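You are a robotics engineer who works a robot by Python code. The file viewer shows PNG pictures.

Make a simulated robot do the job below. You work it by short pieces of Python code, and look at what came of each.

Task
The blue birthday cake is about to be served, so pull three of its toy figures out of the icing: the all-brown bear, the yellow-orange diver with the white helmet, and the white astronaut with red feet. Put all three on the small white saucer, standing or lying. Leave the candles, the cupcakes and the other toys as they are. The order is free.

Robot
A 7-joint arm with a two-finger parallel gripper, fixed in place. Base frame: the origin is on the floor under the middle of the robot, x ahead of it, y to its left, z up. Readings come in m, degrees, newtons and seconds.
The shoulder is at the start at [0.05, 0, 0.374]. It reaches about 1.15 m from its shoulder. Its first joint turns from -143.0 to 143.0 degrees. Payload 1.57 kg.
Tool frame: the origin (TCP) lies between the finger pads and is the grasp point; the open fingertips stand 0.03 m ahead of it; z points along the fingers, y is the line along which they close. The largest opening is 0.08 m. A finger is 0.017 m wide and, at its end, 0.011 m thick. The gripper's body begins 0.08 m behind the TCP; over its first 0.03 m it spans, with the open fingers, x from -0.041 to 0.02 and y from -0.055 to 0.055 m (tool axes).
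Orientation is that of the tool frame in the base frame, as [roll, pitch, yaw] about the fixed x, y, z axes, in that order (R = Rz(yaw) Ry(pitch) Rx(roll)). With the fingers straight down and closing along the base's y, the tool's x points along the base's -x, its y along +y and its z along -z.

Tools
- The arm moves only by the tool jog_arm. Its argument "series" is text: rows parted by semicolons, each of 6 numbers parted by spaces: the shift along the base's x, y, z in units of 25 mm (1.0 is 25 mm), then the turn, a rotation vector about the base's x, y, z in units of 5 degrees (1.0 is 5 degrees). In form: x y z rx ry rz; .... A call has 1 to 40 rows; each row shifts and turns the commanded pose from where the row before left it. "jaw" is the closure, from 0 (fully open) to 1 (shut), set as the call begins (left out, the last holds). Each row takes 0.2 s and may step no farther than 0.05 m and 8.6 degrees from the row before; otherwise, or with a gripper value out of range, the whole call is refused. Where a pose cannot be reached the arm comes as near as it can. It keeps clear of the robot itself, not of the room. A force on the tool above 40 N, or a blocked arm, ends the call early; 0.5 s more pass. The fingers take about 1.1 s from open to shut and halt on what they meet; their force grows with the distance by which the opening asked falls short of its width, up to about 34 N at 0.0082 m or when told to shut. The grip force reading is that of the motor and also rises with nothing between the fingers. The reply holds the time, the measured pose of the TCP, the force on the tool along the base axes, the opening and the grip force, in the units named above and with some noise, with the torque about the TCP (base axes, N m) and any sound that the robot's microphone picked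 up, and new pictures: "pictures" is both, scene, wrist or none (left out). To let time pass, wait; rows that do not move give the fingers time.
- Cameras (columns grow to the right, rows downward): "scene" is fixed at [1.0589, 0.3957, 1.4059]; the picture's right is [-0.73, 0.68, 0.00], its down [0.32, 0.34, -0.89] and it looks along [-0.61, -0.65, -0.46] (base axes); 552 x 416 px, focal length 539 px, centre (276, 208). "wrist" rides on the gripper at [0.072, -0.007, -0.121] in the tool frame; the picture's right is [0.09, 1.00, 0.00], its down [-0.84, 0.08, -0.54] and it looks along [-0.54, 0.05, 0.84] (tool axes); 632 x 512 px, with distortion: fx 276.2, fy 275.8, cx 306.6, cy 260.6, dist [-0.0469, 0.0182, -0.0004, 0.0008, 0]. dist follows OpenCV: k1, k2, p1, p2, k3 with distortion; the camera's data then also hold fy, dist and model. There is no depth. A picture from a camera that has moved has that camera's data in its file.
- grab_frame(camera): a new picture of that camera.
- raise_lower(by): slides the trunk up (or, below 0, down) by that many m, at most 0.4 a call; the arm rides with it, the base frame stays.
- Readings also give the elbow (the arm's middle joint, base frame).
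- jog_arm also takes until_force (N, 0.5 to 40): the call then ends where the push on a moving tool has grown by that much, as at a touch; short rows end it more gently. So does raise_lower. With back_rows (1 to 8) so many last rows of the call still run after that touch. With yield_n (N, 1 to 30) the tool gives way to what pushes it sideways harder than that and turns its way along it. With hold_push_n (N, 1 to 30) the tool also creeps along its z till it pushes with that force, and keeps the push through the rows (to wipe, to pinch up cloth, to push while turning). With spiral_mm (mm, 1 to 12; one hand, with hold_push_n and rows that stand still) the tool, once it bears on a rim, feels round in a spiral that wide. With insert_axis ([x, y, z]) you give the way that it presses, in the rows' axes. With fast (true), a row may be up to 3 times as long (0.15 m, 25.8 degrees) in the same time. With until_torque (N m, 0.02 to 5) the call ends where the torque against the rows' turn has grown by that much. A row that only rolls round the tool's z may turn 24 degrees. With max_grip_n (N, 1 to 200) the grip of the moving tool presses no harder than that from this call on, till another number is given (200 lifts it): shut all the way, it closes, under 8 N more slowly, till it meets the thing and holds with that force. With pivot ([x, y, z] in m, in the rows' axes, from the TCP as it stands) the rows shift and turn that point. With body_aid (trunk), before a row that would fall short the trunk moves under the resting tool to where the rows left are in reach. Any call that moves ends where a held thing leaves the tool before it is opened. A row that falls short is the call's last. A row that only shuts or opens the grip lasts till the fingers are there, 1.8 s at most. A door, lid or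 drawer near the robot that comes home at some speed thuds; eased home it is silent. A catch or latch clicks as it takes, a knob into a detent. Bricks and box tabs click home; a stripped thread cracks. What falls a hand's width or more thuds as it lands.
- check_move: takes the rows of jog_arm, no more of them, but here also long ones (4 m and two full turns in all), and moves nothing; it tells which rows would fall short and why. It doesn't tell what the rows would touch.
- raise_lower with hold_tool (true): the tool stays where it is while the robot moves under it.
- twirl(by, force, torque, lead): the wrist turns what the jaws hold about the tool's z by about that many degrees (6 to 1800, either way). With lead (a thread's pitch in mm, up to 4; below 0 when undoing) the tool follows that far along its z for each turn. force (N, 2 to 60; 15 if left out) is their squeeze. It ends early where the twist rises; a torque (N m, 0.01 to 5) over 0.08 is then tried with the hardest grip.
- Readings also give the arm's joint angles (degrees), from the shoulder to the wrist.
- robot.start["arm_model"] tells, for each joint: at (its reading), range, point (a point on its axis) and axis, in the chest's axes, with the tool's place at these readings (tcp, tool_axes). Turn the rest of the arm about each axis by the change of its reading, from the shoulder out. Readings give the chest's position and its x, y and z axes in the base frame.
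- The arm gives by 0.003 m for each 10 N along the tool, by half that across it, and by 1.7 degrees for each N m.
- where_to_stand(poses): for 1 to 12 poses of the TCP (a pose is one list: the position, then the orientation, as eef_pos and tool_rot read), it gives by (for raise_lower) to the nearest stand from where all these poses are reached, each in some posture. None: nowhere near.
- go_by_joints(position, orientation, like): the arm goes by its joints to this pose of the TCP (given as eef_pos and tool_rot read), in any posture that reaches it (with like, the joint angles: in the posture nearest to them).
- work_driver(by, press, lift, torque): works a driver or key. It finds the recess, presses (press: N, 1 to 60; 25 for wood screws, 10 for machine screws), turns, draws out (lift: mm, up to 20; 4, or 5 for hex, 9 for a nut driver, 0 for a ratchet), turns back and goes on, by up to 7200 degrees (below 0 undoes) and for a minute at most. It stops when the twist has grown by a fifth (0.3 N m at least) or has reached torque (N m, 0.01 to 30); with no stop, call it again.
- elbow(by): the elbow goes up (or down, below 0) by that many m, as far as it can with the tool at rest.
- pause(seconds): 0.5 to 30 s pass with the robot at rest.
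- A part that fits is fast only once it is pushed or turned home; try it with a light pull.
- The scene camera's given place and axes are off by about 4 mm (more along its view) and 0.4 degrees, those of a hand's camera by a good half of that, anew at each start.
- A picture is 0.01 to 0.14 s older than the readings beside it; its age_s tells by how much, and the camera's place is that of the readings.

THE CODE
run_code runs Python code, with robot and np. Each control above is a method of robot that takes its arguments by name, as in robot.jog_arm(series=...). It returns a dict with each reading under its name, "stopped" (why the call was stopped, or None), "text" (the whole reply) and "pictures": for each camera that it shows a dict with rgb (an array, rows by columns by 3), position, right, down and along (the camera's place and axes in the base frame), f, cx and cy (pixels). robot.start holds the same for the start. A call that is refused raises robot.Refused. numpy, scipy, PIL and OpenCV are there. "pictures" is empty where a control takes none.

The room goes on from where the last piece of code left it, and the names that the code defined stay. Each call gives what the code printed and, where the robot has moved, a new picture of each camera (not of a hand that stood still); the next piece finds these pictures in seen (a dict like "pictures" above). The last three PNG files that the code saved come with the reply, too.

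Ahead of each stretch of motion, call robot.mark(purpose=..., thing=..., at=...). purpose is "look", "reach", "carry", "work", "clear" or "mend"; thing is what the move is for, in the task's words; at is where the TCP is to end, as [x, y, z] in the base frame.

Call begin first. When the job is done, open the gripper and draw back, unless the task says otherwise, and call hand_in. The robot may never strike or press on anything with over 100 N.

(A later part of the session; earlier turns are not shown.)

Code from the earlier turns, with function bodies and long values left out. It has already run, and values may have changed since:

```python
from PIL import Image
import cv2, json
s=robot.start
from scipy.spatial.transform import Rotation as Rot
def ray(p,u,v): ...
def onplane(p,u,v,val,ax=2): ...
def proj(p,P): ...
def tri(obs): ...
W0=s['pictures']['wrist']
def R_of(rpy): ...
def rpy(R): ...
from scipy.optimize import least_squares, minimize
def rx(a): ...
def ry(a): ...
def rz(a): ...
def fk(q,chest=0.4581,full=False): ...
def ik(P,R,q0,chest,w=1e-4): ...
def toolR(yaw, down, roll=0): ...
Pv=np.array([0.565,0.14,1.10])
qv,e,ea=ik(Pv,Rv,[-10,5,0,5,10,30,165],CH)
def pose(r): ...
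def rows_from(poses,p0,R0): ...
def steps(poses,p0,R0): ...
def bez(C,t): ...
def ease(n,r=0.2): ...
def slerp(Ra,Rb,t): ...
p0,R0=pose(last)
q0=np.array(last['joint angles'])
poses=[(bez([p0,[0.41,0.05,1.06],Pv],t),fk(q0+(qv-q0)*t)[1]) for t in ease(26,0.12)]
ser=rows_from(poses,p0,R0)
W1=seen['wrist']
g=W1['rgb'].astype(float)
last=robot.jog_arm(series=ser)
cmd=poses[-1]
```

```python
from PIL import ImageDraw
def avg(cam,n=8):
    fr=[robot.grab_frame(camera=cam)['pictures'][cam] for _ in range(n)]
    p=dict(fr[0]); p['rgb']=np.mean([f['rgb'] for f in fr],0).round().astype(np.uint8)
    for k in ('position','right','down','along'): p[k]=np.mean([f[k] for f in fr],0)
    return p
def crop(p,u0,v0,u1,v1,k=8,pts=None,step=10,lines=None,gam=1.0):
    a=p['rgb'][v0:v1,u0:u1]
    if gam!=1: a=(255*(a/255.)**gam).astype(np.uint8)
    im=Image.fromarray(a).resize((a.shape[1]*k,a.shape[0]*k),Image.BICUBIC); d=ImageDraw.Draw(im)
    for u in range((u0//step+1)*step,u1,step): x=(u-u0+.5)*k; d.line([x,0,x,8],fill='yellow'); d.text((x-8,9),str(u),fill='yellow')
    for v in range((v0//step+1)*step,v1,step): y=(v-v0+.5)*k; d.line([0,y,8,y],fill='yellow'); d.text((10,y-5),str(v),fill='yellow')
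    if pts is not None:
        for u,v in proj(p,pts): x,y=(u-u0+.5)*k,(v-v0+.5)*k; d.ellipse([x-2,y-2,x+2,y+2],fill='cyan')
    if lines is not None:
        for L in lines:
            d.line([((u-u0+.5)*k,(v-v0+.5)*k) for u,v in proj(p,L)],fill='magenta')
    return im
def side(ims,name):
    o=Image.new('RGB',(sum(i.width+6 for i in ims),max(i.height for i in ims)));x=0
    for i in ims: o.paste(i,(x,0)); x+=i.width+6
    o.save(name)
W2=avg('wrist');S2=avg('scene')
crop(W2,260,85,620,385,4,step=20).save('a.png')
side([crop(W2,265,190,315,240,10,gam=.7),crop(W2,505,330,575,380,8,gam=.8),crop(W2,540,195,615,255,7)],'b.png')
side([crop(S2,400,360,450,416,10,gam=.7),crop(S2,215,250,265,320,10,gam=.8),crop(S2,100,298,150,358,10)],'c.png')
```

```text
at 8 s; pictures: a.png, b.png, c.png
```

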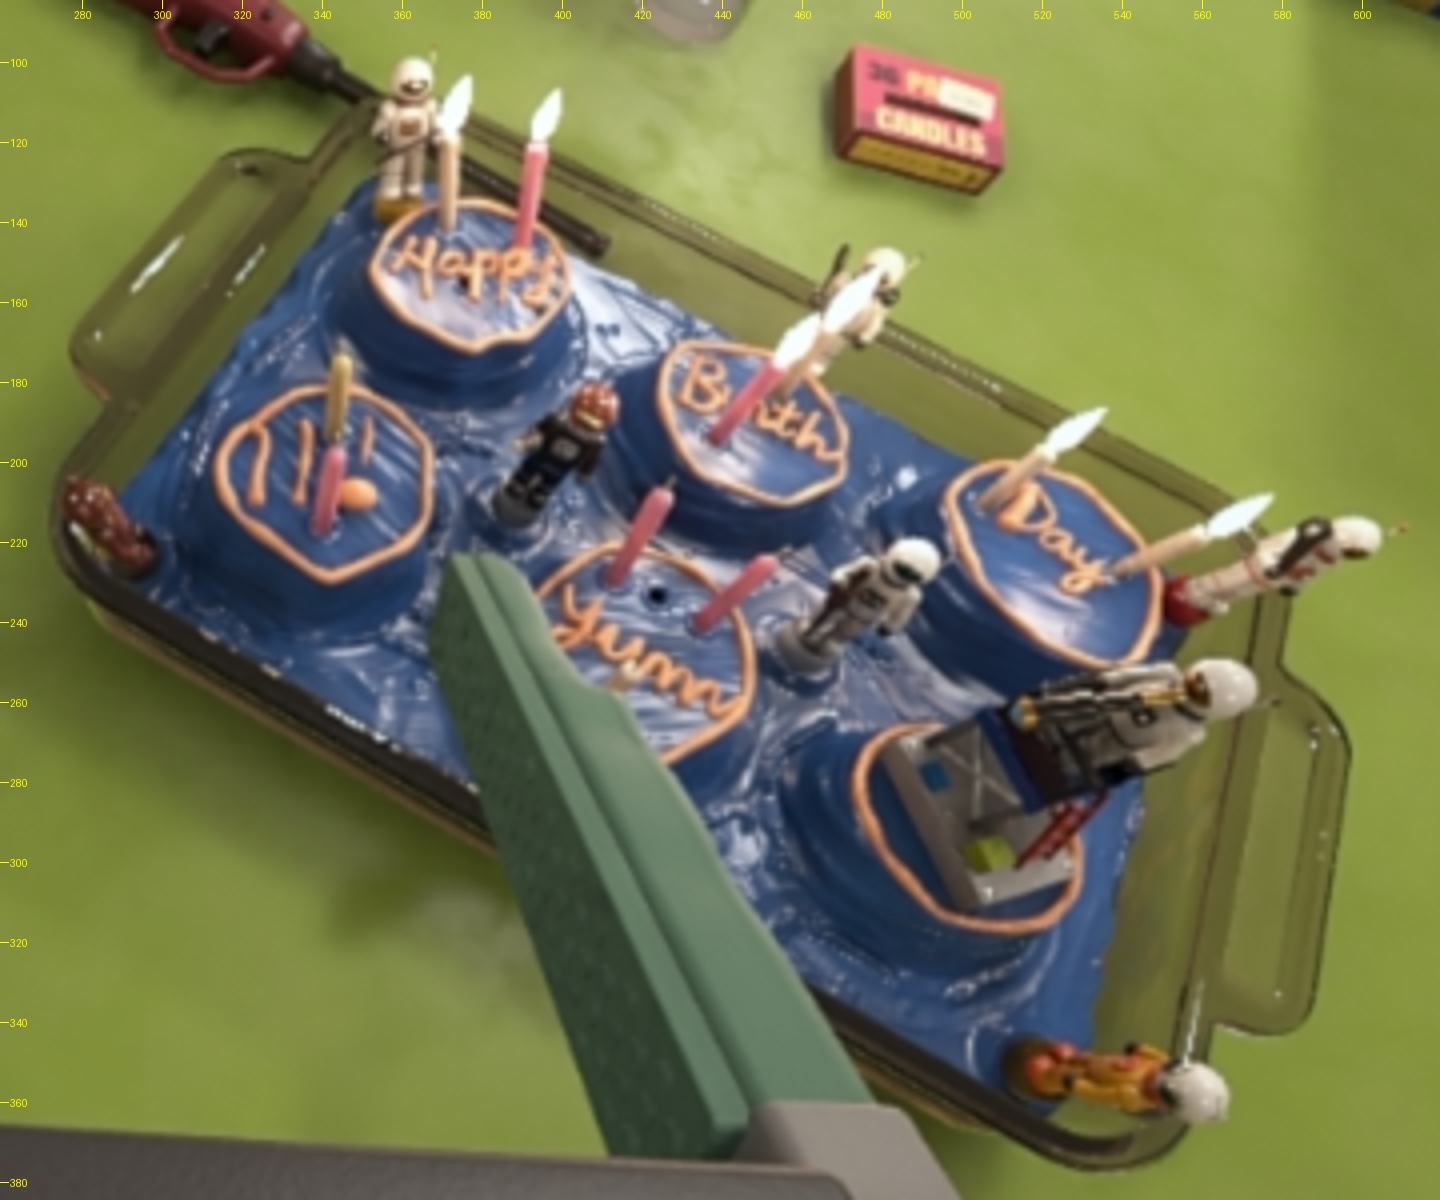

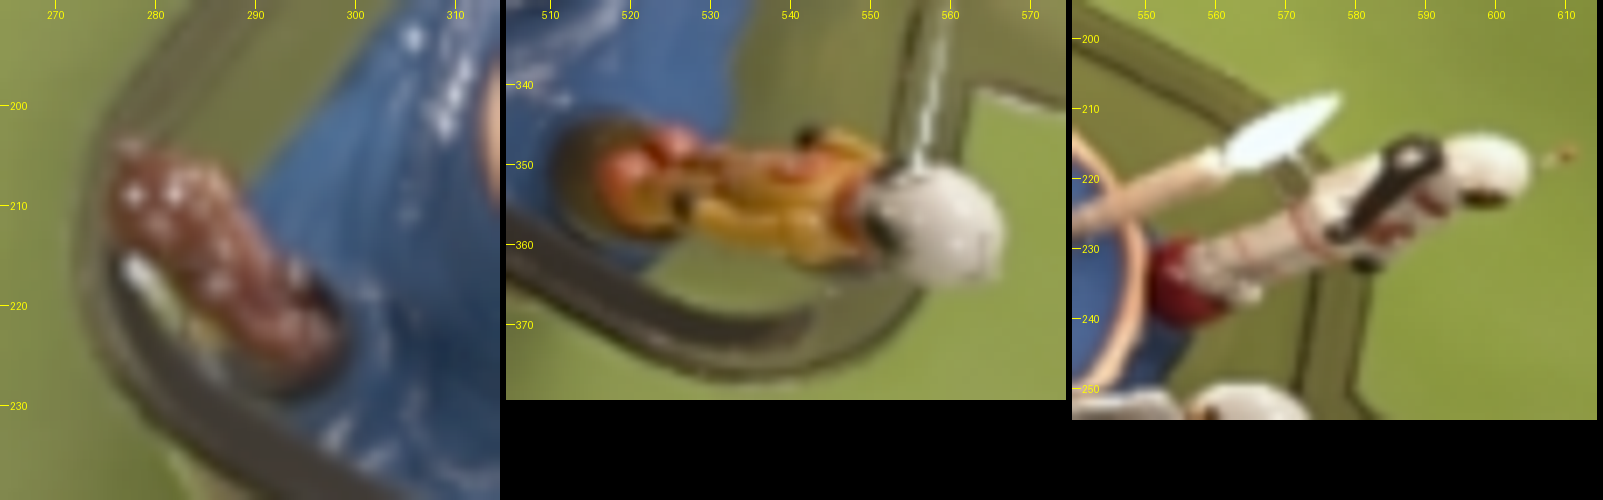

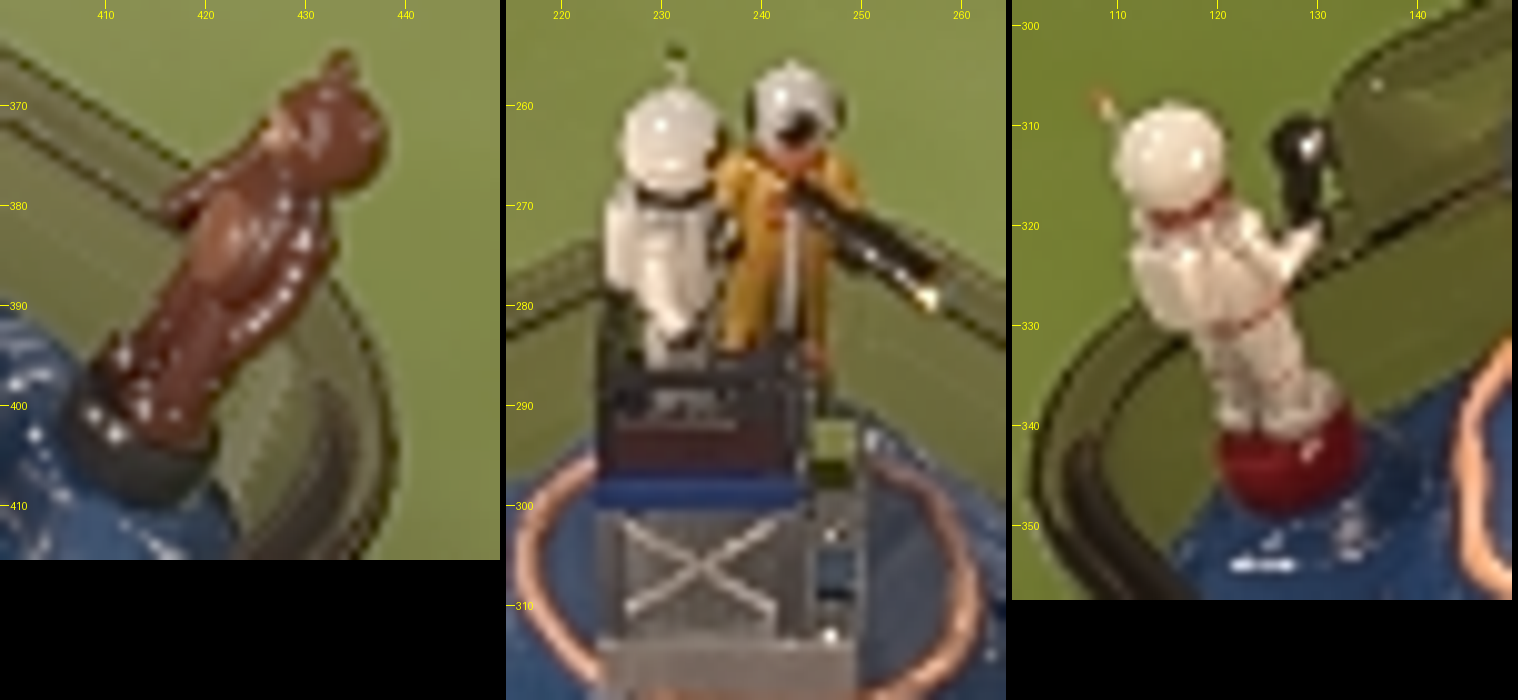

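```python
M={'bear_head':((279.5,209.5),(432.5,373)),'bear_base':((293,223),(413.5,403.5)),'diver_head':((558.5,357.5),(243.3,260.2)),
'astro_head':((598.5,219),(115.3,313.3)),'astro_ant':((610,216.7),(108.5,307.5)),'astro_base':((556,235),(127.2,342.5)),'astro_tool':((588,217),(128.5,312)),'rover_head':((565,256.5),(231,263.5)),
'mid_head':((487.5,225.5),(232.3,328)),'red_head':((408,186),(294,370)),'yum1':((425,208),(296.5,334)),'yum2':((451,226),(275.7,323)),
'day1_base':((538,227),(156,338.5)),'day1_top':((560,217.5),(153.5,319)),'day2_base':((506,211),(178,357)),'day2_top':((521,197),(177.5,338)),
'ex_base':((340,217),(366,383)),'ex_top':((343,197),(371,360)),'hole':((423.5,233),(282.8,353))}
X={}
for k,(a,b) in M.items():
    X[k],e=tri([(W2,*a),(S2,*b)]);print(k,X[k],e)
p,R=pose(last)
tips=[p+R@[x,y,0.03] for y in (-0.04,-0.051,0.04,0.051) for x in (-0.0085,0.0085)]
side([crop(S2,375,225,500,280,8,pts=tips)],'a.png')
side([crop(W2,195,195,410,260,6,pts=tips)],'b.png')
```

```text
bear_head [0.6426 0.2017 0.9831] [array([3.5, 0.4]), array([3.6, 0.7])]
bear_base [0.6574 0.1931 0.9418] [array([2.8, 0.3]), array([3.1, 0.8])]
diver_head [ 0.6524 -0.1017  0.983 ] [array([5.3, 0.9]), array([1.5, 2.1])]
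astro_head [ 0.8435 -0.1174  0.9833] [array([ 5.2, -0.5]), array([1.7, 2.9])]
astro_ant [ 0.8475 -0.1244  0.9896] [array([ 6.2, -0.6]), array([1.9, 3.4])]
astro_base [ 0.8384 -0.1077  0.9398] [array([ 4.6, -0.3]), array([2.1, 3. ])]
astro_tool [ 0.8331 -0.1019  0.9881] [array([ 5.9, -0.6]), array([2.1, 3.3])]
rover_head [ 0.7161 -0.0479  1.0325] [array([ 5.5, -0.1]), array([1.6, 2.4])]
mid_head [0.7548 0.0003 0.9825] [array([ 4. , -0.2]), array([2.2, 2.3])]
red_head [0.7497 0.0986 0.9839] [array([ 3. , -0.1]), array([2.5, 1.8])]
yum1 [0.72   0.0729 0.9991] [array([ 4. , -0.1]), array([2.8, 2.1])]
yum2 [0.7202 0.0395 0.9939] [array([ 4.7, -0.1]), array([2.9, 2.5])]
day1_base [ 0.8172 -0.0712  0.957 ] [array([ 4.8, -0.3]), array([2.3, 3.1])]
day1_top [ 0.8159 -0.0738  0.9847] [array([ 5.4, -0.5]), array([2.2, 3.2])]
day2_base [ 0.8154 -0.027   0.9572] [array([ 3.7, -0.3]), array([2.2, 2.6])]
day2_top [ 0.8147 -0.024   0.9865] [array([ 5. , -0.6]), array([2.6, 3.2])]
ex_base [0.6859 0.1479 0.958 ] [array([2.7, 0.2]), array([2.7, 1.1])]
ex_top [0.6861 0.1518 0.9942] [array([3.5, 0.2]), array([3.2, 1.3])]
hole [0.7222 0.0542 0.9594] [array([ 4.2, -0. ]), array([3.1, 2.4])]
at 8 s; pictures: a.png, b.png
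```

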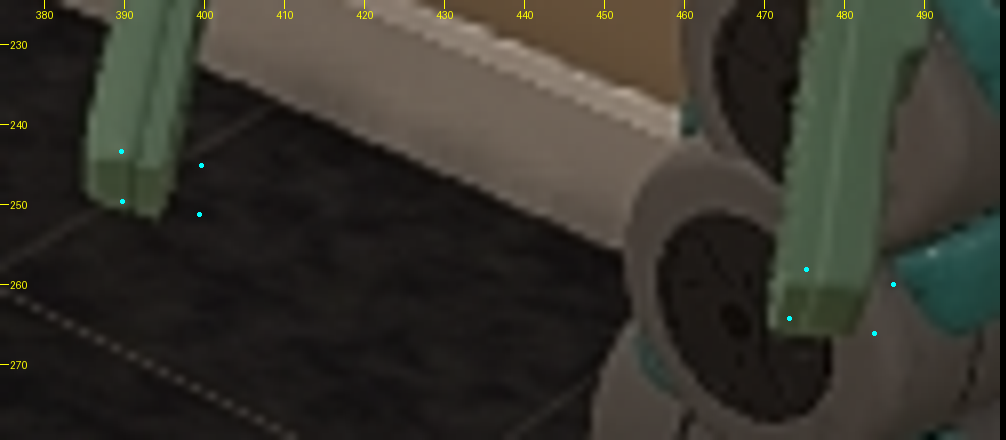

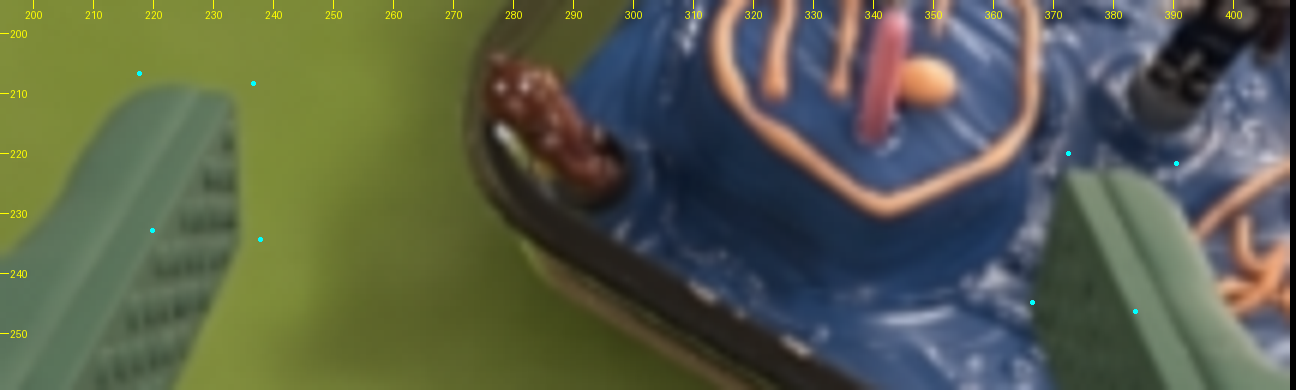

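```python
def camR(p): return np.stack([p['right'],p['down'],p['along']],1)
def corr(p,x):
    c=x[:6] if 'dist' not in p else x[6:12]
    R=camR(p); R2=R@Rot.from_rotvec(c[3:6]).as_matrix(); q=dict(p)
    q['position']=p['position']+R@c[:3]; q['right'],q['down'],q['along']=R2.T; return q
def meanpose(n=6):
    rs=[robot.grab_frame(camera='wrist') for _ in range(n)]
    return rs
r=robot.grab_frame(camera='wrist'); print(r['text']); print(r['pictures']['wrist']['position'],W2['position'])
p2,R2=pose(last)
print(R2.T@(W2['position']-p2),R2.T@camR(W2))
pp,RR=pose(s);print(RR.T@(W0['position']-pp),RR.T@camR(W0))
TR={k:[(W2,*a),(S2,*b)] for k,(a,b) in M.items()}
hw=0.041
KN=[(S2,p2+R2@[0,hw+.0055,.03],390.5,247.9),(S2,p2+R2@[0,-hw-.0055,.03],476.5,263),
    (W2,p2+R2@[.0085,-hw,.03],233.5,210),(W2,p2+R2@[-.0085,-hw,.03],234,235),(W2,p2+R2@[.0085,hw,.03],372.3,222.5),(W2,p2+R2@[-.0085,hw,.03],366.5,246)]
def BA(TR,KN):
    keys=list(TR); x0=np.r_[np.zeros(12),np.concatenate([tri(TR[k])[0] for k in keys])]
    sig=np.r_[.003,.003,.006,[np.radians(.35)]*3,.002,.002,.003,[np.radians(.22)]*3]
    def f(x):
        cache={}
        def C(p):
            if id(p) not in cache: cache[id(p)]=corr(p,x)
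            return cache[id(p)]
        r=[x[:12]/sig]
        for i,k in enumerate(keys):
            for p,u,v in TR[k]: r.append((proj(C(p),x[12+3*i:15+3*i])[0]-[u,v])/0.7)
        for p,P,u,v in KN: r.append((proj(C(p),P)[0]-[u,v])/1.0)
        return np.concatenate(r)
    r=least_squares(f,x0,x_scale=0.001,loss='soft_l1',f_scale=2)
    return r.x[:12],{k:r.x[12+3*i:15+3*i] for i,k in enumerate(keys)},r.fun
cal,X,res=BA(TR,KN)
print(cal[:3],np.degrees(cal[3:6]),cal[6:9],np.degrees(cal[9:12]));print(np.round(res,1))
for k in X: print(k,X[k])
```

```text
taken
[0.5106 0.1174 1.2298] [0.5106 0.1174 1.2298]
[ 0.0731 -0.0053 -0.1202] [[ 0.0931 -0.8361 -0.5406]
 [ 0.9957  0.0782  0.0505]
 [-0.     -0.5429  0.8397]]
[ 0.0704 -0.0081 -0.1197] [[ 0.0913 -0.8365 -0.5402]
 [ 0.9958  0.0744  0.0529]
 [-0.0042 -0.5428  0.8399]]
[0.002  0.0008 0.0026] [-0.0842  0.2409 -0.5286] [ 0.0005 -0.0006 -0.0011] [ 0.0549  0.2252 -0.0067]
[ 0.7  0.3  0.4 -0.2  0.7 -1.5  0.3 -0.3 -0.4  0.2  1.  -0.   0.5  0.
  0.5  0.1 -0.4 -0.  -0.4 -0.1 -0.1  0.  -0.1 -0.2 -0.5  0.  -0.3 -0.6
  0.2 -0.   0.1  0.2 -0.2  0.  -0.1 -0.2  0.3 -0.   0.3  0.4 -0.1  0.
 -0.1 -0.2 -0.2 -0.  -0.2 -0.2 -0.7 -0.  -0.5 -0.3  0.3  0.   0.3  0.2
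  0.9  0.   0.8  0.7  0.2 -0.   0.1  0.2  0.3 -0.   0.3  0.4 -0.6  0.
 -0.4 -0.5  0.6 -0.   0.5  0.6 -0.8 -0.1 -0.6 -0.2  0.2  0.   0.2  0.1
  0.8  0.   0.7  0.5 -0.8 -0.9 -0.  -0.1 -0.  -0.2  0.7  0.5 -0.5 -0.7
 -0.7  0.3]
bear_head [0.6419 0.2033 0.9852]
bear_base [0.6565 0.1949 0.9443]
diver_head [ 0.6509 -0.0976  0.9857]
astro_head [ 0.8404 -0.1134  0.9854]
astro_ant [ 0.8444 -0.1204  0.9914]
astro_base [ 0.8353 -0.1037  0.9422]
astro_tool [ 0.8301 -0.098   0.9899]
rover_head [ 0.714  -0.0447  1.0344]
mid_head [0.7526 0.0032 0.9848]
red_head [0.7479 0.1007 0.9862]
yum1 [0.7183 0.0751 1.0012]
yum2 [0.7183 0.0421 0.996 ]
day1_base [ 0.8144 -0.0675  0.9593]
day1_top [ 0.8131 -0.0702  0.9866]
day2_base [ 0.8127 -0.0238  0.9596]
day2_top [ 0.8119 -0.0209  0.9885]
ex_base [0.6847 0.1498 0.9604]
ex_top [0.6849 0.1536 0.9964]
hole [0.7204 0.0567 0.9618]
at 8 s; pictures: none, as the robot has not moved
```

```python
Rtc=Rot.from_matrix(0.5*(R2.T@camR(W2)+RR.T@camR(W0))).as_matrix(); ptc=np.array([0.072,-0.007,-0.1205])
def tpose(W):
    R=Rot.from_matrix(camR(W)@Rtc.T).as_matrix(); return W['position']-R@ptc,R
p2,R2=tpose(W2); print(p2,rpy(Rot.from_matrix(R2)))
KN=[(S2,p2+R2@[0,hw+.0055,.03],390.5,247.9),(S2,p2+R2@[0,-hw-.0055,.03],476.5,263),
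    (W2,p2+R2@[.0085,-hw,.03],233.5,210),(W2,p2+R2@[-.0085,-hw,.03],234,235),(W2,p2+R2@[.0085,hw,.03],372.3,222.5),(W2,p2+R2@[-.0085,hw,.03],366.5,246)]
cal,X,res=BA(TR,KN)
print(cal[:3],np.degrees(cal[3:6]),cal[6:9],np.degrees(cal[9:12]))
for k in list(X)[:8]: print(k,X[k])
def ortho(p,z,x0,x1,y0,y1,res=0.0005):
    q=corr(p,cal); xs=np.arange(x1,x0,-res); ys=np.arange(y1,y0,-res)
    G=np.stack(np.meshgrid(xs,ys,indexing='ij'),-1).reshape(-1,2); uv=proj(q,np.c_[G,np.full(len(G),z)]).reshape(len(xs),len(ys),2).astype(np.float32)
    im=Image.fromarray(cv2.remap(p['rgb'],uv[...,0],uv[...,1],cv2.INTER_CUBIC)); d=ImageDraw.Draw(im)
    for x in np.arange(np.ceil(x0/0.02)*0.02,x1,0.02):
        d.text((2,(x1-x)/res-5),'%.2f'%x,fill='yellow')
        for y in np.arange(np.ceil(y0/0.02)*0.02,y1,0.02):
            a,b=(y1-y)/res,(x1-x)/res; d.line([a-2,b,a+2,b],fill='cyan');d.line([a,b-2,a,b+2],fill='cyan')
    for y in np.arange(np.ceil(y0/0.02)*0.02,y1,0.02): d.text(((y1-y)/res-12,2),'%.2f'%y,fill='yellow')
    return im
side([ortho(W2,0.96,0.6,0.9,-0.18,0.27),ortho(S2,0.96,0.6,0.9,-0.18,0.27)],'a.png')
side([ortho(S2,0.927,0.45,0.7,-0.67,-0.42),crop(S2,95,155,190,215,8)],'b.png')
```

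```text
[0.565  0.1378 1.1018] [179.6433 -55.082   28.191 ]
[0.0014 0.0004 0.0025] [-0.058   0.173  -0.4836] [ 0.0018 -0.0014 -0.0013] [ 0.0743  0.2707 -0.0277]
bear_head [0.6432 0.2023 0.9861]
bear_base [0.6578 0.1939 0.9452]
diver_head [ 0.6522 -0.0983  0.9867]
astro_head [ 0.8415 -0.1141  0.9866]
astro_ant [ 0.8455 -0.121   0.9926]
astro_base [ 0.8365 -0.1044  0.9435]
astro_tool [ 0.8313 -0.0986  0.991 ]
rover_head [ 0.7153 -0.0454  1.0354]
at 8 s; pictures: a.png, b.png
```

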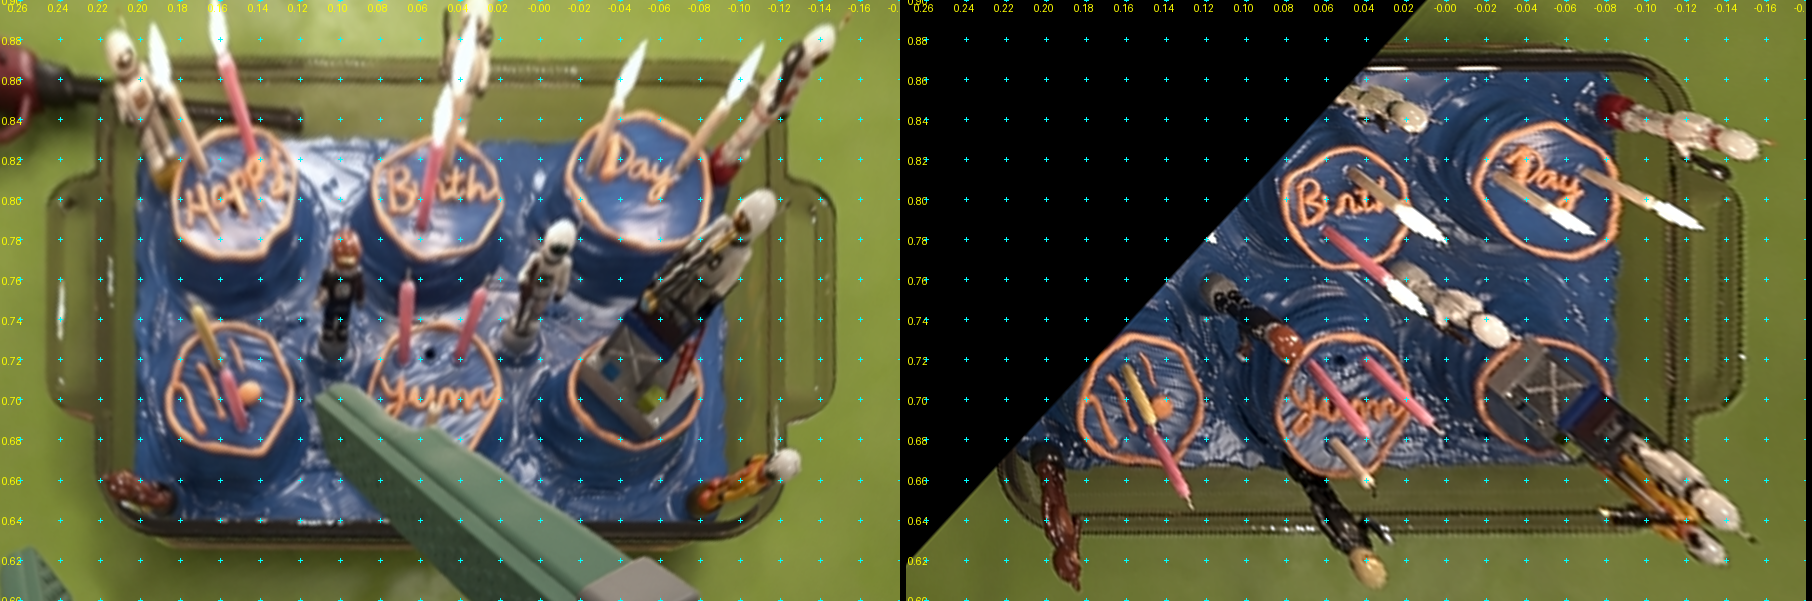

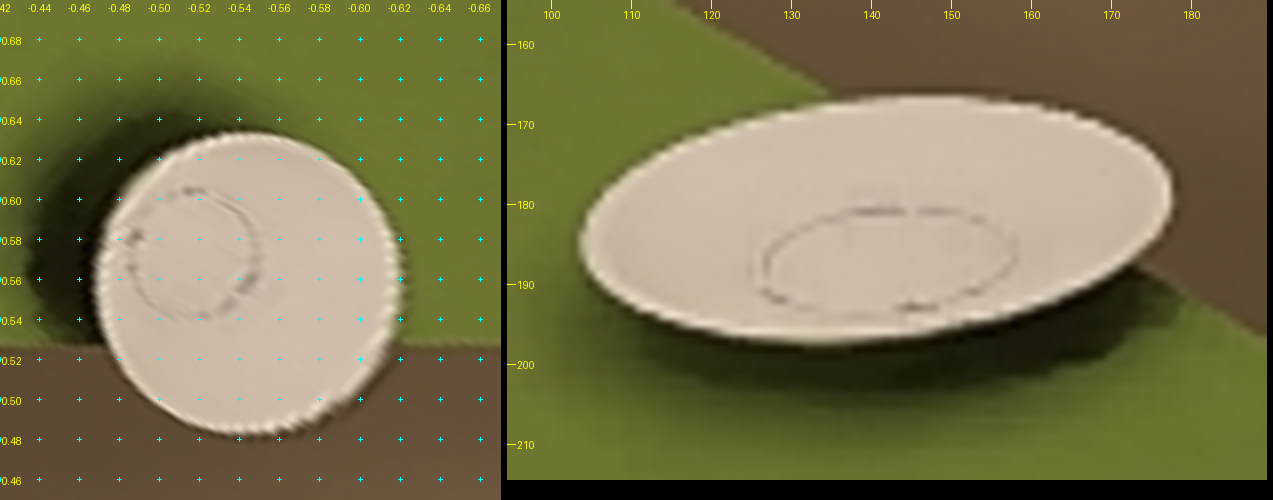

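```python
def unit(v): v=np.array(v,float); return v/np.linalg.norm(v)
def graspR(a,yaw,th):
    a=unit(a); h=np.array([np.cos(np.radians(yaw)),np.sin(np.radians(yaw)),0]); h=unit(h-a*(h@a)); t=np.radians(th)
    z=h*np.cos(t)-a*np.sin(t); x=a*np.cos(t)+h*np.sin(t); return np.stack([x,np.cross(z,x),z],1)
def path(C,Ra,Rb,n,r=0.25,rt=None):
    ts=np.linspace(0,1,400); B=np.array([bez(C,t) for t in ts]); L=np.r_[0,np.cumsum(np.linalg.norm(np.diff(B,axis=0),axis=1))]; L=L/L[-1] if L[-1]>0 else ts
    return [(bez(C,np.interp(e,L,ts)),slerp(Ra,Rb,e if rt is None else rt(e))) for e in ease(n,r)]
def sim(poses,every=3):
    q=np.array(last['joint angles'])
    for i,(p,R) in enumerate(poses):
        q,e,ea=ik(p,R,q,last['chest position'][2],1e-4)
        if i%every==0 or i==len(poses)-1 or e>1e-3:
            P=fk(q,last['chest position'][2],True)[2][:-1]
            dist=np.min(np.hypot(np.maximum(0,0.506-P[:,0]),np.maximum(0,P[:,2]-0.908)))
            print(i,p,np.round(q,0),'err %.4f %.1f'%(e,ea),'links-counter %.3f'%dist)
cur=(p2,R2)
def check(poses):
    ser=rows_from(poses,*cur); print(np.round(steps(poses,*cur),4),robot.check_move(series=ser)['text']); return ser
def go(poses,**kw):
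    global last,cur
    last=robot.jog_arm(series=rows_from(poses,*cur),**kw); print(last['text'])
    W=robot.grab_frame(camera='wrist')['pictures']['wrist']; p,R=tpose(W)
    print('aim',poses[-1][0],'is',p,'rot err',np.degrees(Rot.from_matrix(R@poses[-1][1].T).as_rotvec()))
    cur=poses[-1] if not last['stopped'] else (p,R)
aB=unit(X['bear_head']-X['bear_base']); print(aB)
RB=graspR(aB,55,30); GB=X['bear_head']-0.003*aB
PB=GB-RB[:,2]*0.019
Ppre=PB-RB[:,2]*0.035+aB*0.02
print(PB,Ppre,rpy(Rot.from_matrix(RB)))
poses=path([cur[0],Ppre],cur[1],RB,11); check(poses); sim(poses+[(PB,RB),(PB+aB*0.05,RB)],2)
```

```text
[-0.33    0.1908  0.9245]
[0.6318 0.1899 0.9916] [0.6023 0.1721 1.0254] [138.9173 -54.6776  90.4254]
[0.0111 4.4123] every row is in reach
0 [0.5658 0.1385 1.1001] [ 14.   2.  -5.  10.  40.  27. 157.] err 0.0000 0.0 links-counter 0.285
2 [0.5724 0.1445 1.0867] [ 11.   1.  -5.  12.  41.  25. 147.] err 0.0000 0.0 links-counter 0.266
4 [0.5814 0.1528 1.0682] [  8.   1.  -4.  15.  43.  23. 134.] err 0.0000 0.0 links-counter 0.241
6 [0.5904 0.1611 1.0497] [  5.   1.  -2.  16.  44.  22. 121.] err 0.0000 0.0 links-counter 0.216
8 [0.5991 0.169  1.0321] [  2.   1.  -0.  17.  46.  20. 108.] err 0.0000 0.0 links-counter 0.193
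10 [0.6023 0.1721 1.0254] [  1.   1.   0.  18.  46.  20. 104.] err 0.0000 0.0 links-counter 0.185
12 [0.6153 0.1995 1.0378] [ -0.   2.  -1.  16.  46.  20. 108.] err 0.0000 0.0 links-counter 0.197
at 8 s; pictures: scene, wrist
```

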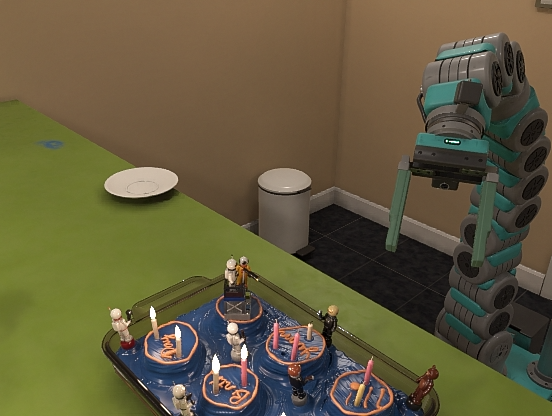

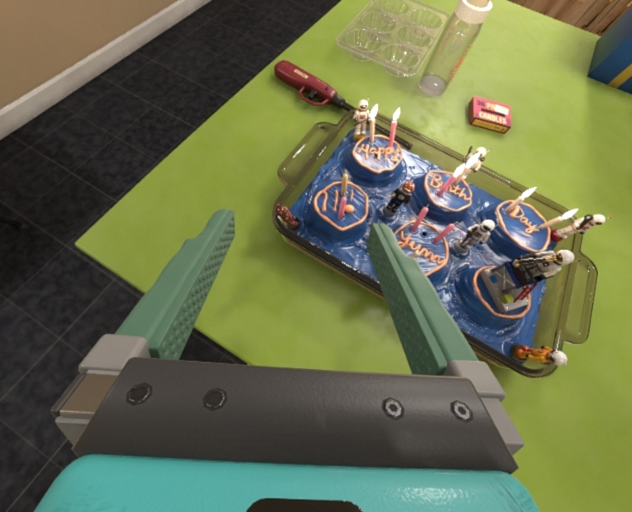

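```python
robot.mark(purpose='reach',thing='all-brown bear',at=list(map(float,PB)))
go(poses,jaw=0.6)
W3=avg('wrist');S3=avg('scene')
def fingers(p,R,w):
    L=[]
    for sg in (-1,1):
        for y in (w/2,w/2+0.011):
            L.append(np.array([p+R@[x,sg*y,z] for x,z in ((.0085,-.03),(.0085,.03),(-.0085,.03),(-.0085,-.03))]))
    return L
pts=np.array(list(X.values()))
crop(corr(W3,cal),230,150,400,290,7,pts=pts,gam=.8).save('a.png')
crop(corr(S3,cal),385,300,490,416,8,pts=pts,lines=fingers(*tpose(W3),last['width']),gam=.8).save('b.png')
```

```text
t: 10.8
eef_pos: [0.6008, 0.1717, 1.025]
tool_rot: [139.1, -54.8, 90.4]
force: [-0.5, -0.5, 0.4]
moment: [0.0, -0.01, -0.03]
width: 0.0316
gripper_force: 0.1
joint angles: [-3.1, 1.2, 2.7, 17.6, 39.7, 19.5, 106.0]
elbow: [0.1982, -0.0204, 1.0956]
joints allow a turn about the tool's z of: [70.0, -310.0]
trunk travel left (down, up): [-0.209, 0.001]
chest position: [0.001, 0.0007, 0.573]
chest axes: [[1.0, 0.0, -0.0009], [0.0, 1.0, -0.0011], [0.0009, 0.0011, 1.0]]
aim [0.6023 0.1721 1.0254] is [0.6024 0.1704 1.0252] rot err [ 0.1436  0.2157 -0.0071]
at 11 s; pictures: scene, wrist, a.png, b.png
```

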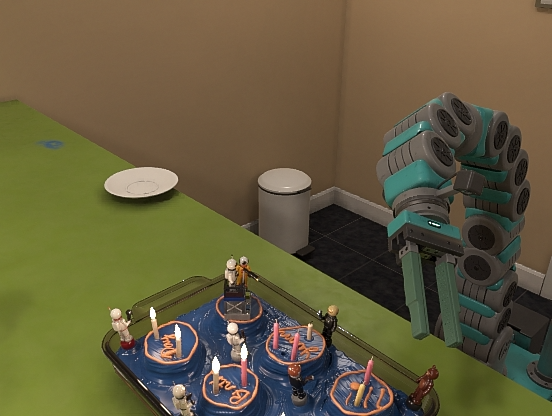

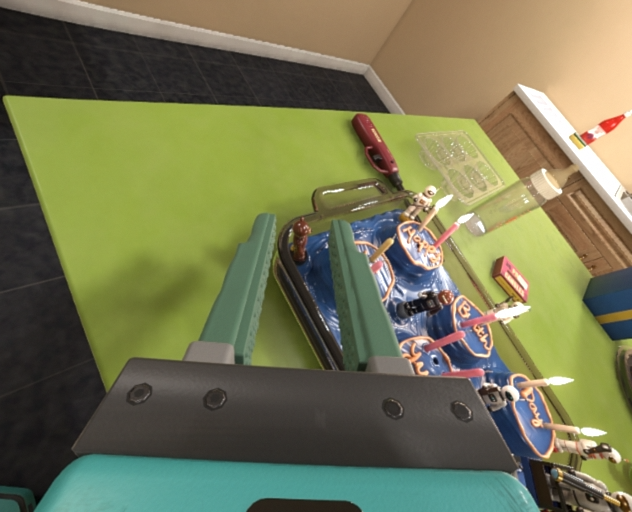

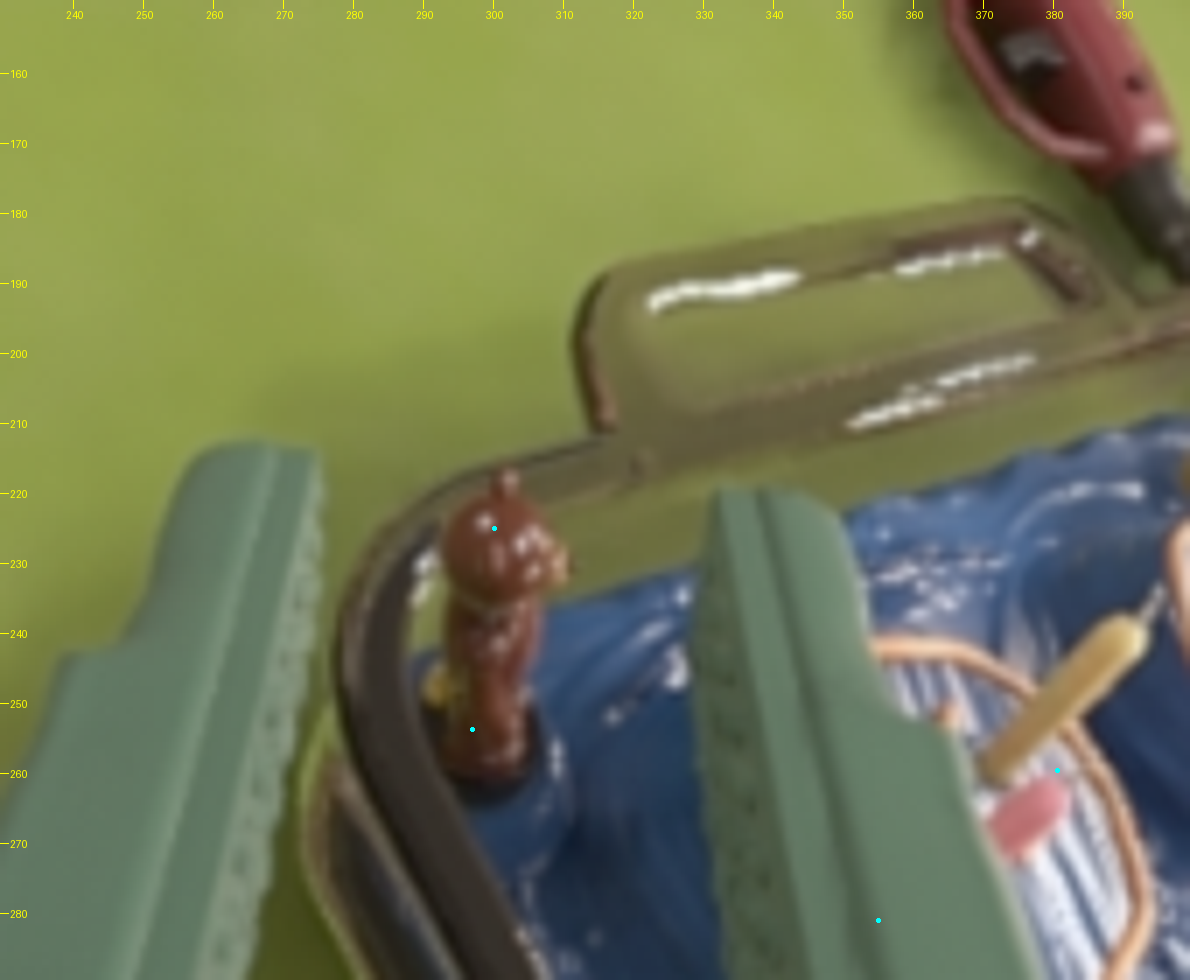

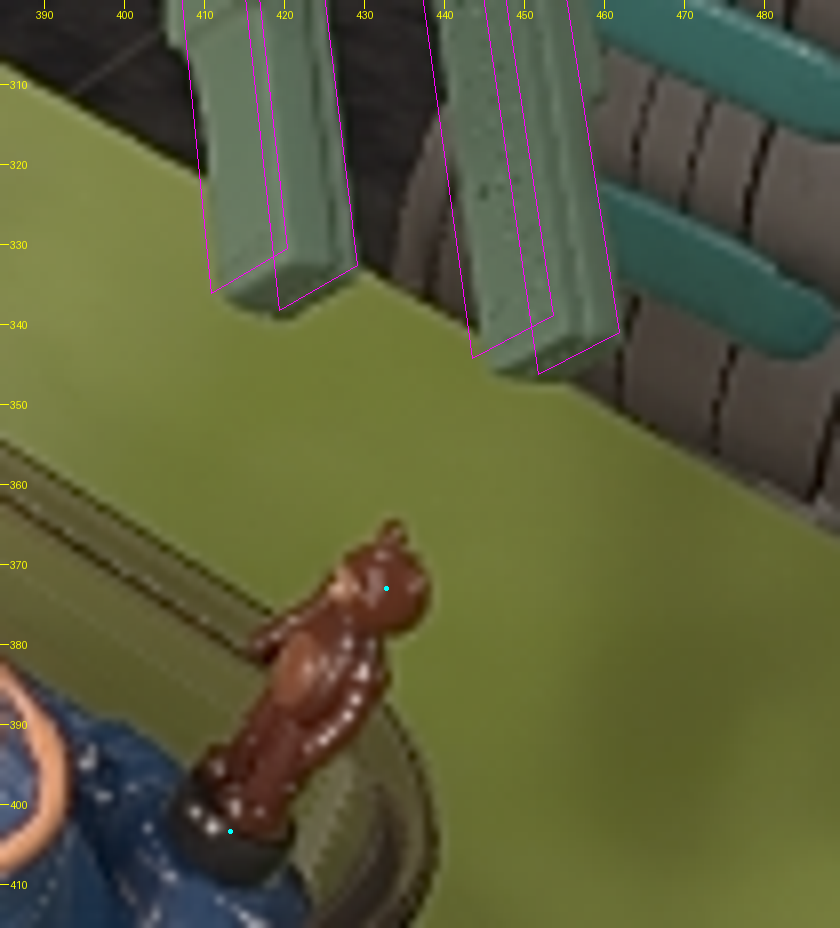

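```python
crop(corr(W3,cal),380,270,632,512,6,pts=pts).save('a.png')
print(W3['position'],[robot.grab_frame(camera='wrist')['pictures']['wrist']['position'] for _ in range(3)])
print(fk(last['joint angles'],0.573)[0])
```

```text
[0.5186 0.1408 1.134 ] [array([0.5186, 0.1408, 1.134 ]), array([0.5186, 0.1408, 1.134 ]), array([0.5186, 0.1408, 1.134 ])]
[0.6024 0.17   1.0256]
at 11 s; pictures: a.png
```

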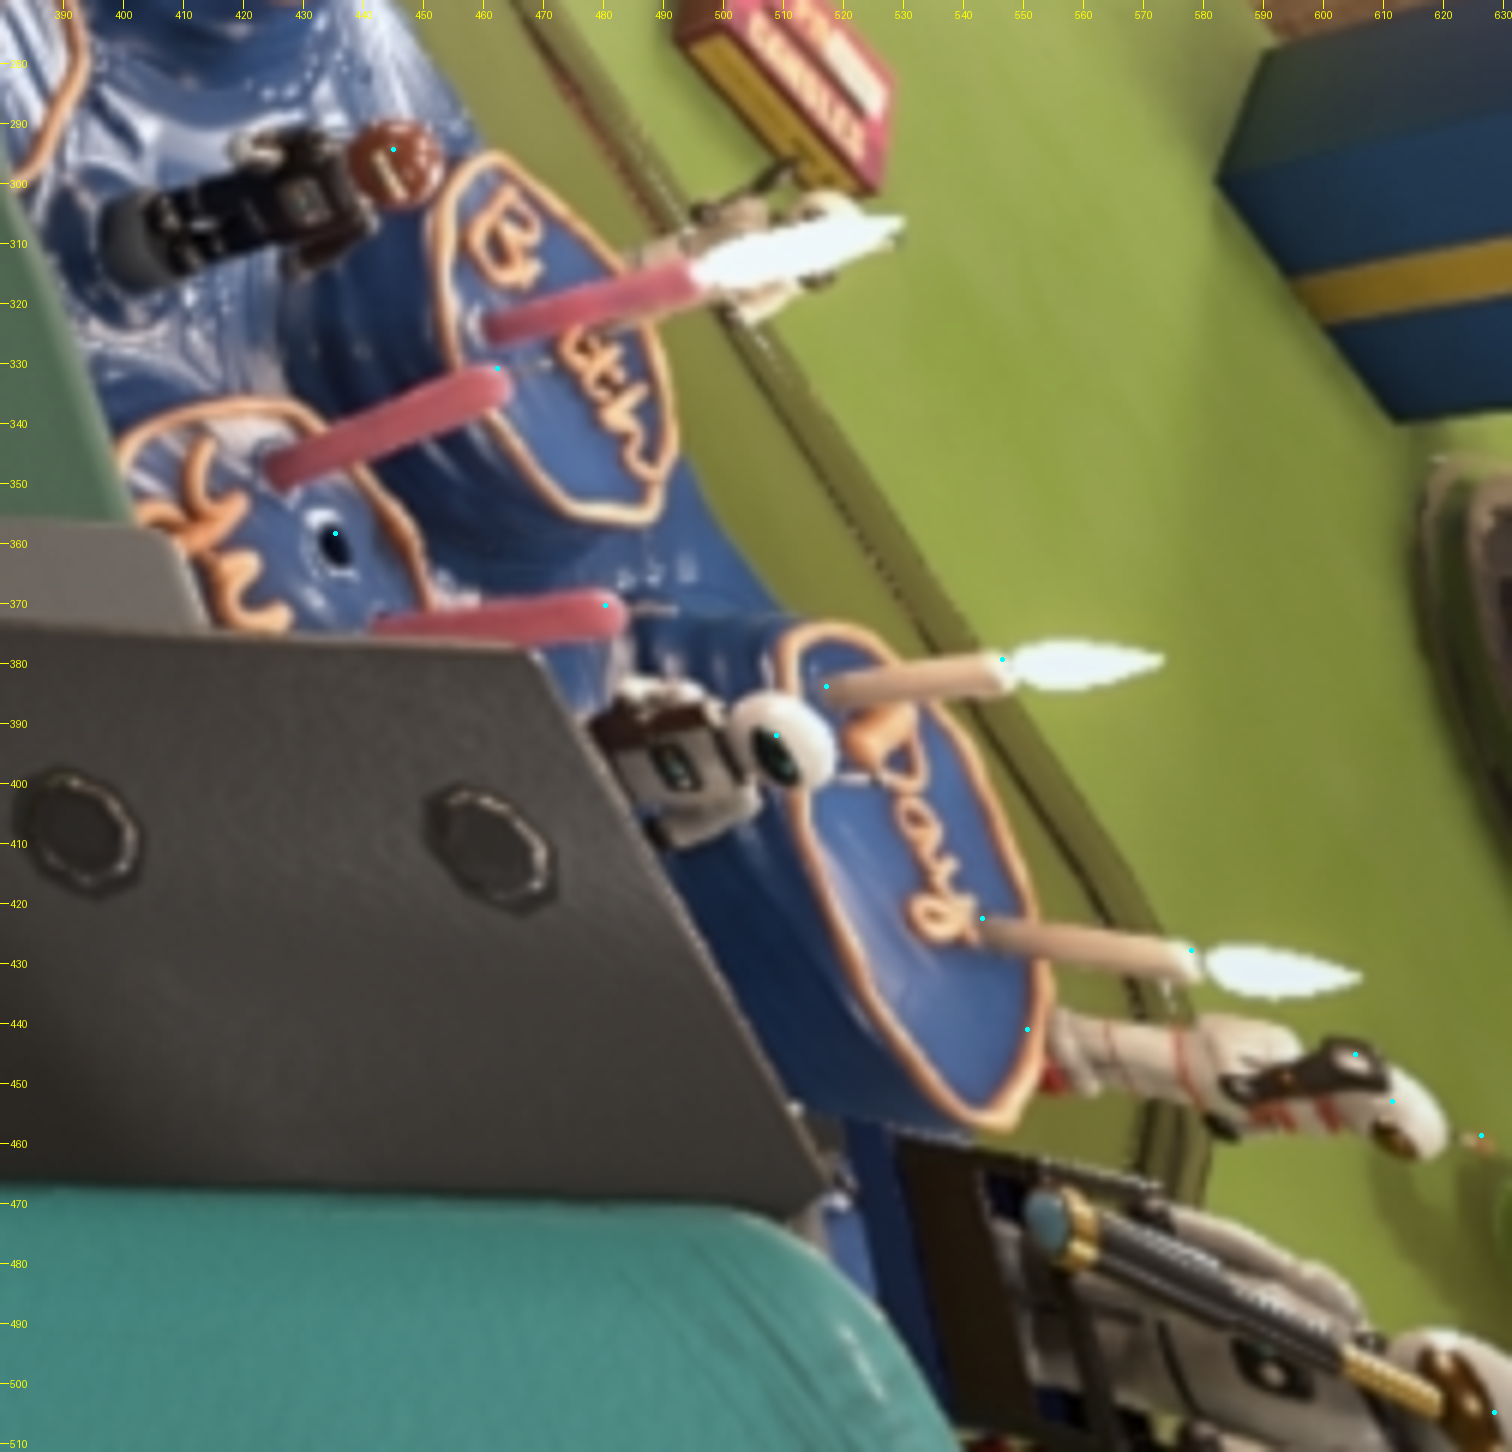

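```python
for k,uv in {'bear_head':(300.8,227.3),'bear_base':(297.8,255),'red_head':(445.3,297),'yum1':(462,333),'yum2':(481,372),'hole':(435.3,360.3),'mid_head':(509.5,393),'day2_base':(517,384.5),'day2_top':(546.5,381.3),'day1_base':(543,424),'day1_top':(578,429.8),'astro_head':(611.7,454.3),'astro_ant':(626.6,460),'astro_tool':(605.5,446.5)}.items(): TR[k].append((W3,*uv))
p3,R3=tpose(W3); h3=0.0316/2+0.001
KN+=[(W3,p3+R3@[.0085,-h3,.03],275,214),(W3,p3+R3@[.0085,h3,.03],331.7,219.3),(S3,p3+R3@[0,h3+.0055,.03],420.5,335.3),(S3,p3+R3@[0,-h3-.0055,.03],453.5,343.8)]
cal,X,res=BA(TR,KN)
print(cal[:3],np.degrees(cal[3:6]),cal[6:9],np.degrees(cal[9:12]));print(np.round(res,1))
for k in list(X)[:8]: print(k,X[k],R3.T@(X[k]-p3))
aB=unit(X['bear_head']-X['bear_base']); print(aB, R3.T@aB)
crop(corr(W3,cal),230,150,400,290,7,pts=np.array(list(X.values())),lines=fingers(p3,R3,0.0316),gam=.8).save('a.png')
side([ortho(W2,0.96,0.6,0.8,0.13,0.27,.00035),ortho(W3,0.96,0.6,0.8,0.13,0.27,.00035),ortho(S2,0.96,0.6,0.8,0.13,0.27,.00035)],'b.png')
```

```text
[0.0014 0.0004 0.0049] [-0.0056  0.2067 -0.307 ] [ 0.0011 -0.0023 -0.    ] [-0.1192  0.6009 -0.0056]
[ 0.5  0.1  0.8 -0.   0.6 -0.9  0.6 -1.2 -0.  -0.5  2.7 -0.   0.9  0.5
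 -0.1  0.  -0.3 -0.7 -0.3 -0.2 -0.8 -0.2 -0.4 -0.2 -0.1  0.  -0.1 -0.1
 -0.3  0.5 -0.4 -0.7  0.  -0.4  0.4  0.4  0.1  0.  -0.  -0.4 -0.3  0.
 -0.2 -0.3  0.5  0.5  0.2  0.3  0.1 -0.4 -0.   0.  -0.  -0.  -0.1 -0.
 -0.1 -0.2 -0.   0.  -0.2  1.  -0.8 -0.5 -0.1 -1.   0.3  1.   0.4  0.6
  0.5 -0.5  1.1  0.3  0.9  0.7  0.1 -0.2  0.2  0.6  0.1  0.2  0.2 -0.4
  0.5  0.9  0.2  0.3  0.2 -0.7 -0.7  0.1 -0.3 -0.2  0.3  0.1  0.8  0.8
  0.4  0.6  0.2 -0.6 -0.7 -0.1 -0.6 -0.2  0.3  0.   0.3  0.1  0.8  0.8
  0.7  0.6  0.3 -0.4 -0.6 -0.5  0.7 -0.  -1.1  0.1 -0.4  1.1 -0.4 -0.4
 -0.6  0.7 -0.7 -0.4 -0.  -0.8 -0.6 -0.5  0.8 -0.4]
bear_head [0.6433 0.2008 0.9862] [-0.0144  0.0002  0.0625]
bear_base [0.6581 0.1925 0.9458] [-0.0523  0.0007  0.0846]
diver_head [ 0.6519 -0.0981  0.988 ] [-0.1851  0.1663 -0.1182]
astro_head [ 0.8403 -0.1146  0.9878] [-0.195   0.318  -0.0059]
astro_ant [ 0.8442 -0.1215  0.9939] [-0.194   0.327  -0.0102]
astro_base [ 0.8354 -0.1048  0.945 ] [-0.2244  0.2931  0.0158]
astro_tool [ 0.8301 -0.0993  0.9922] [-0.1826  0.3037 -0.0049]
rover_head [ 0.7148 -0.0452  1.0364] [-0.1152  0.2041 -0.0656]
[-0.3366  0.1903  0.9222] [ 0.8638 -0.0102 -0.5037]
at 11 s; pictures: a.png, b.png
```

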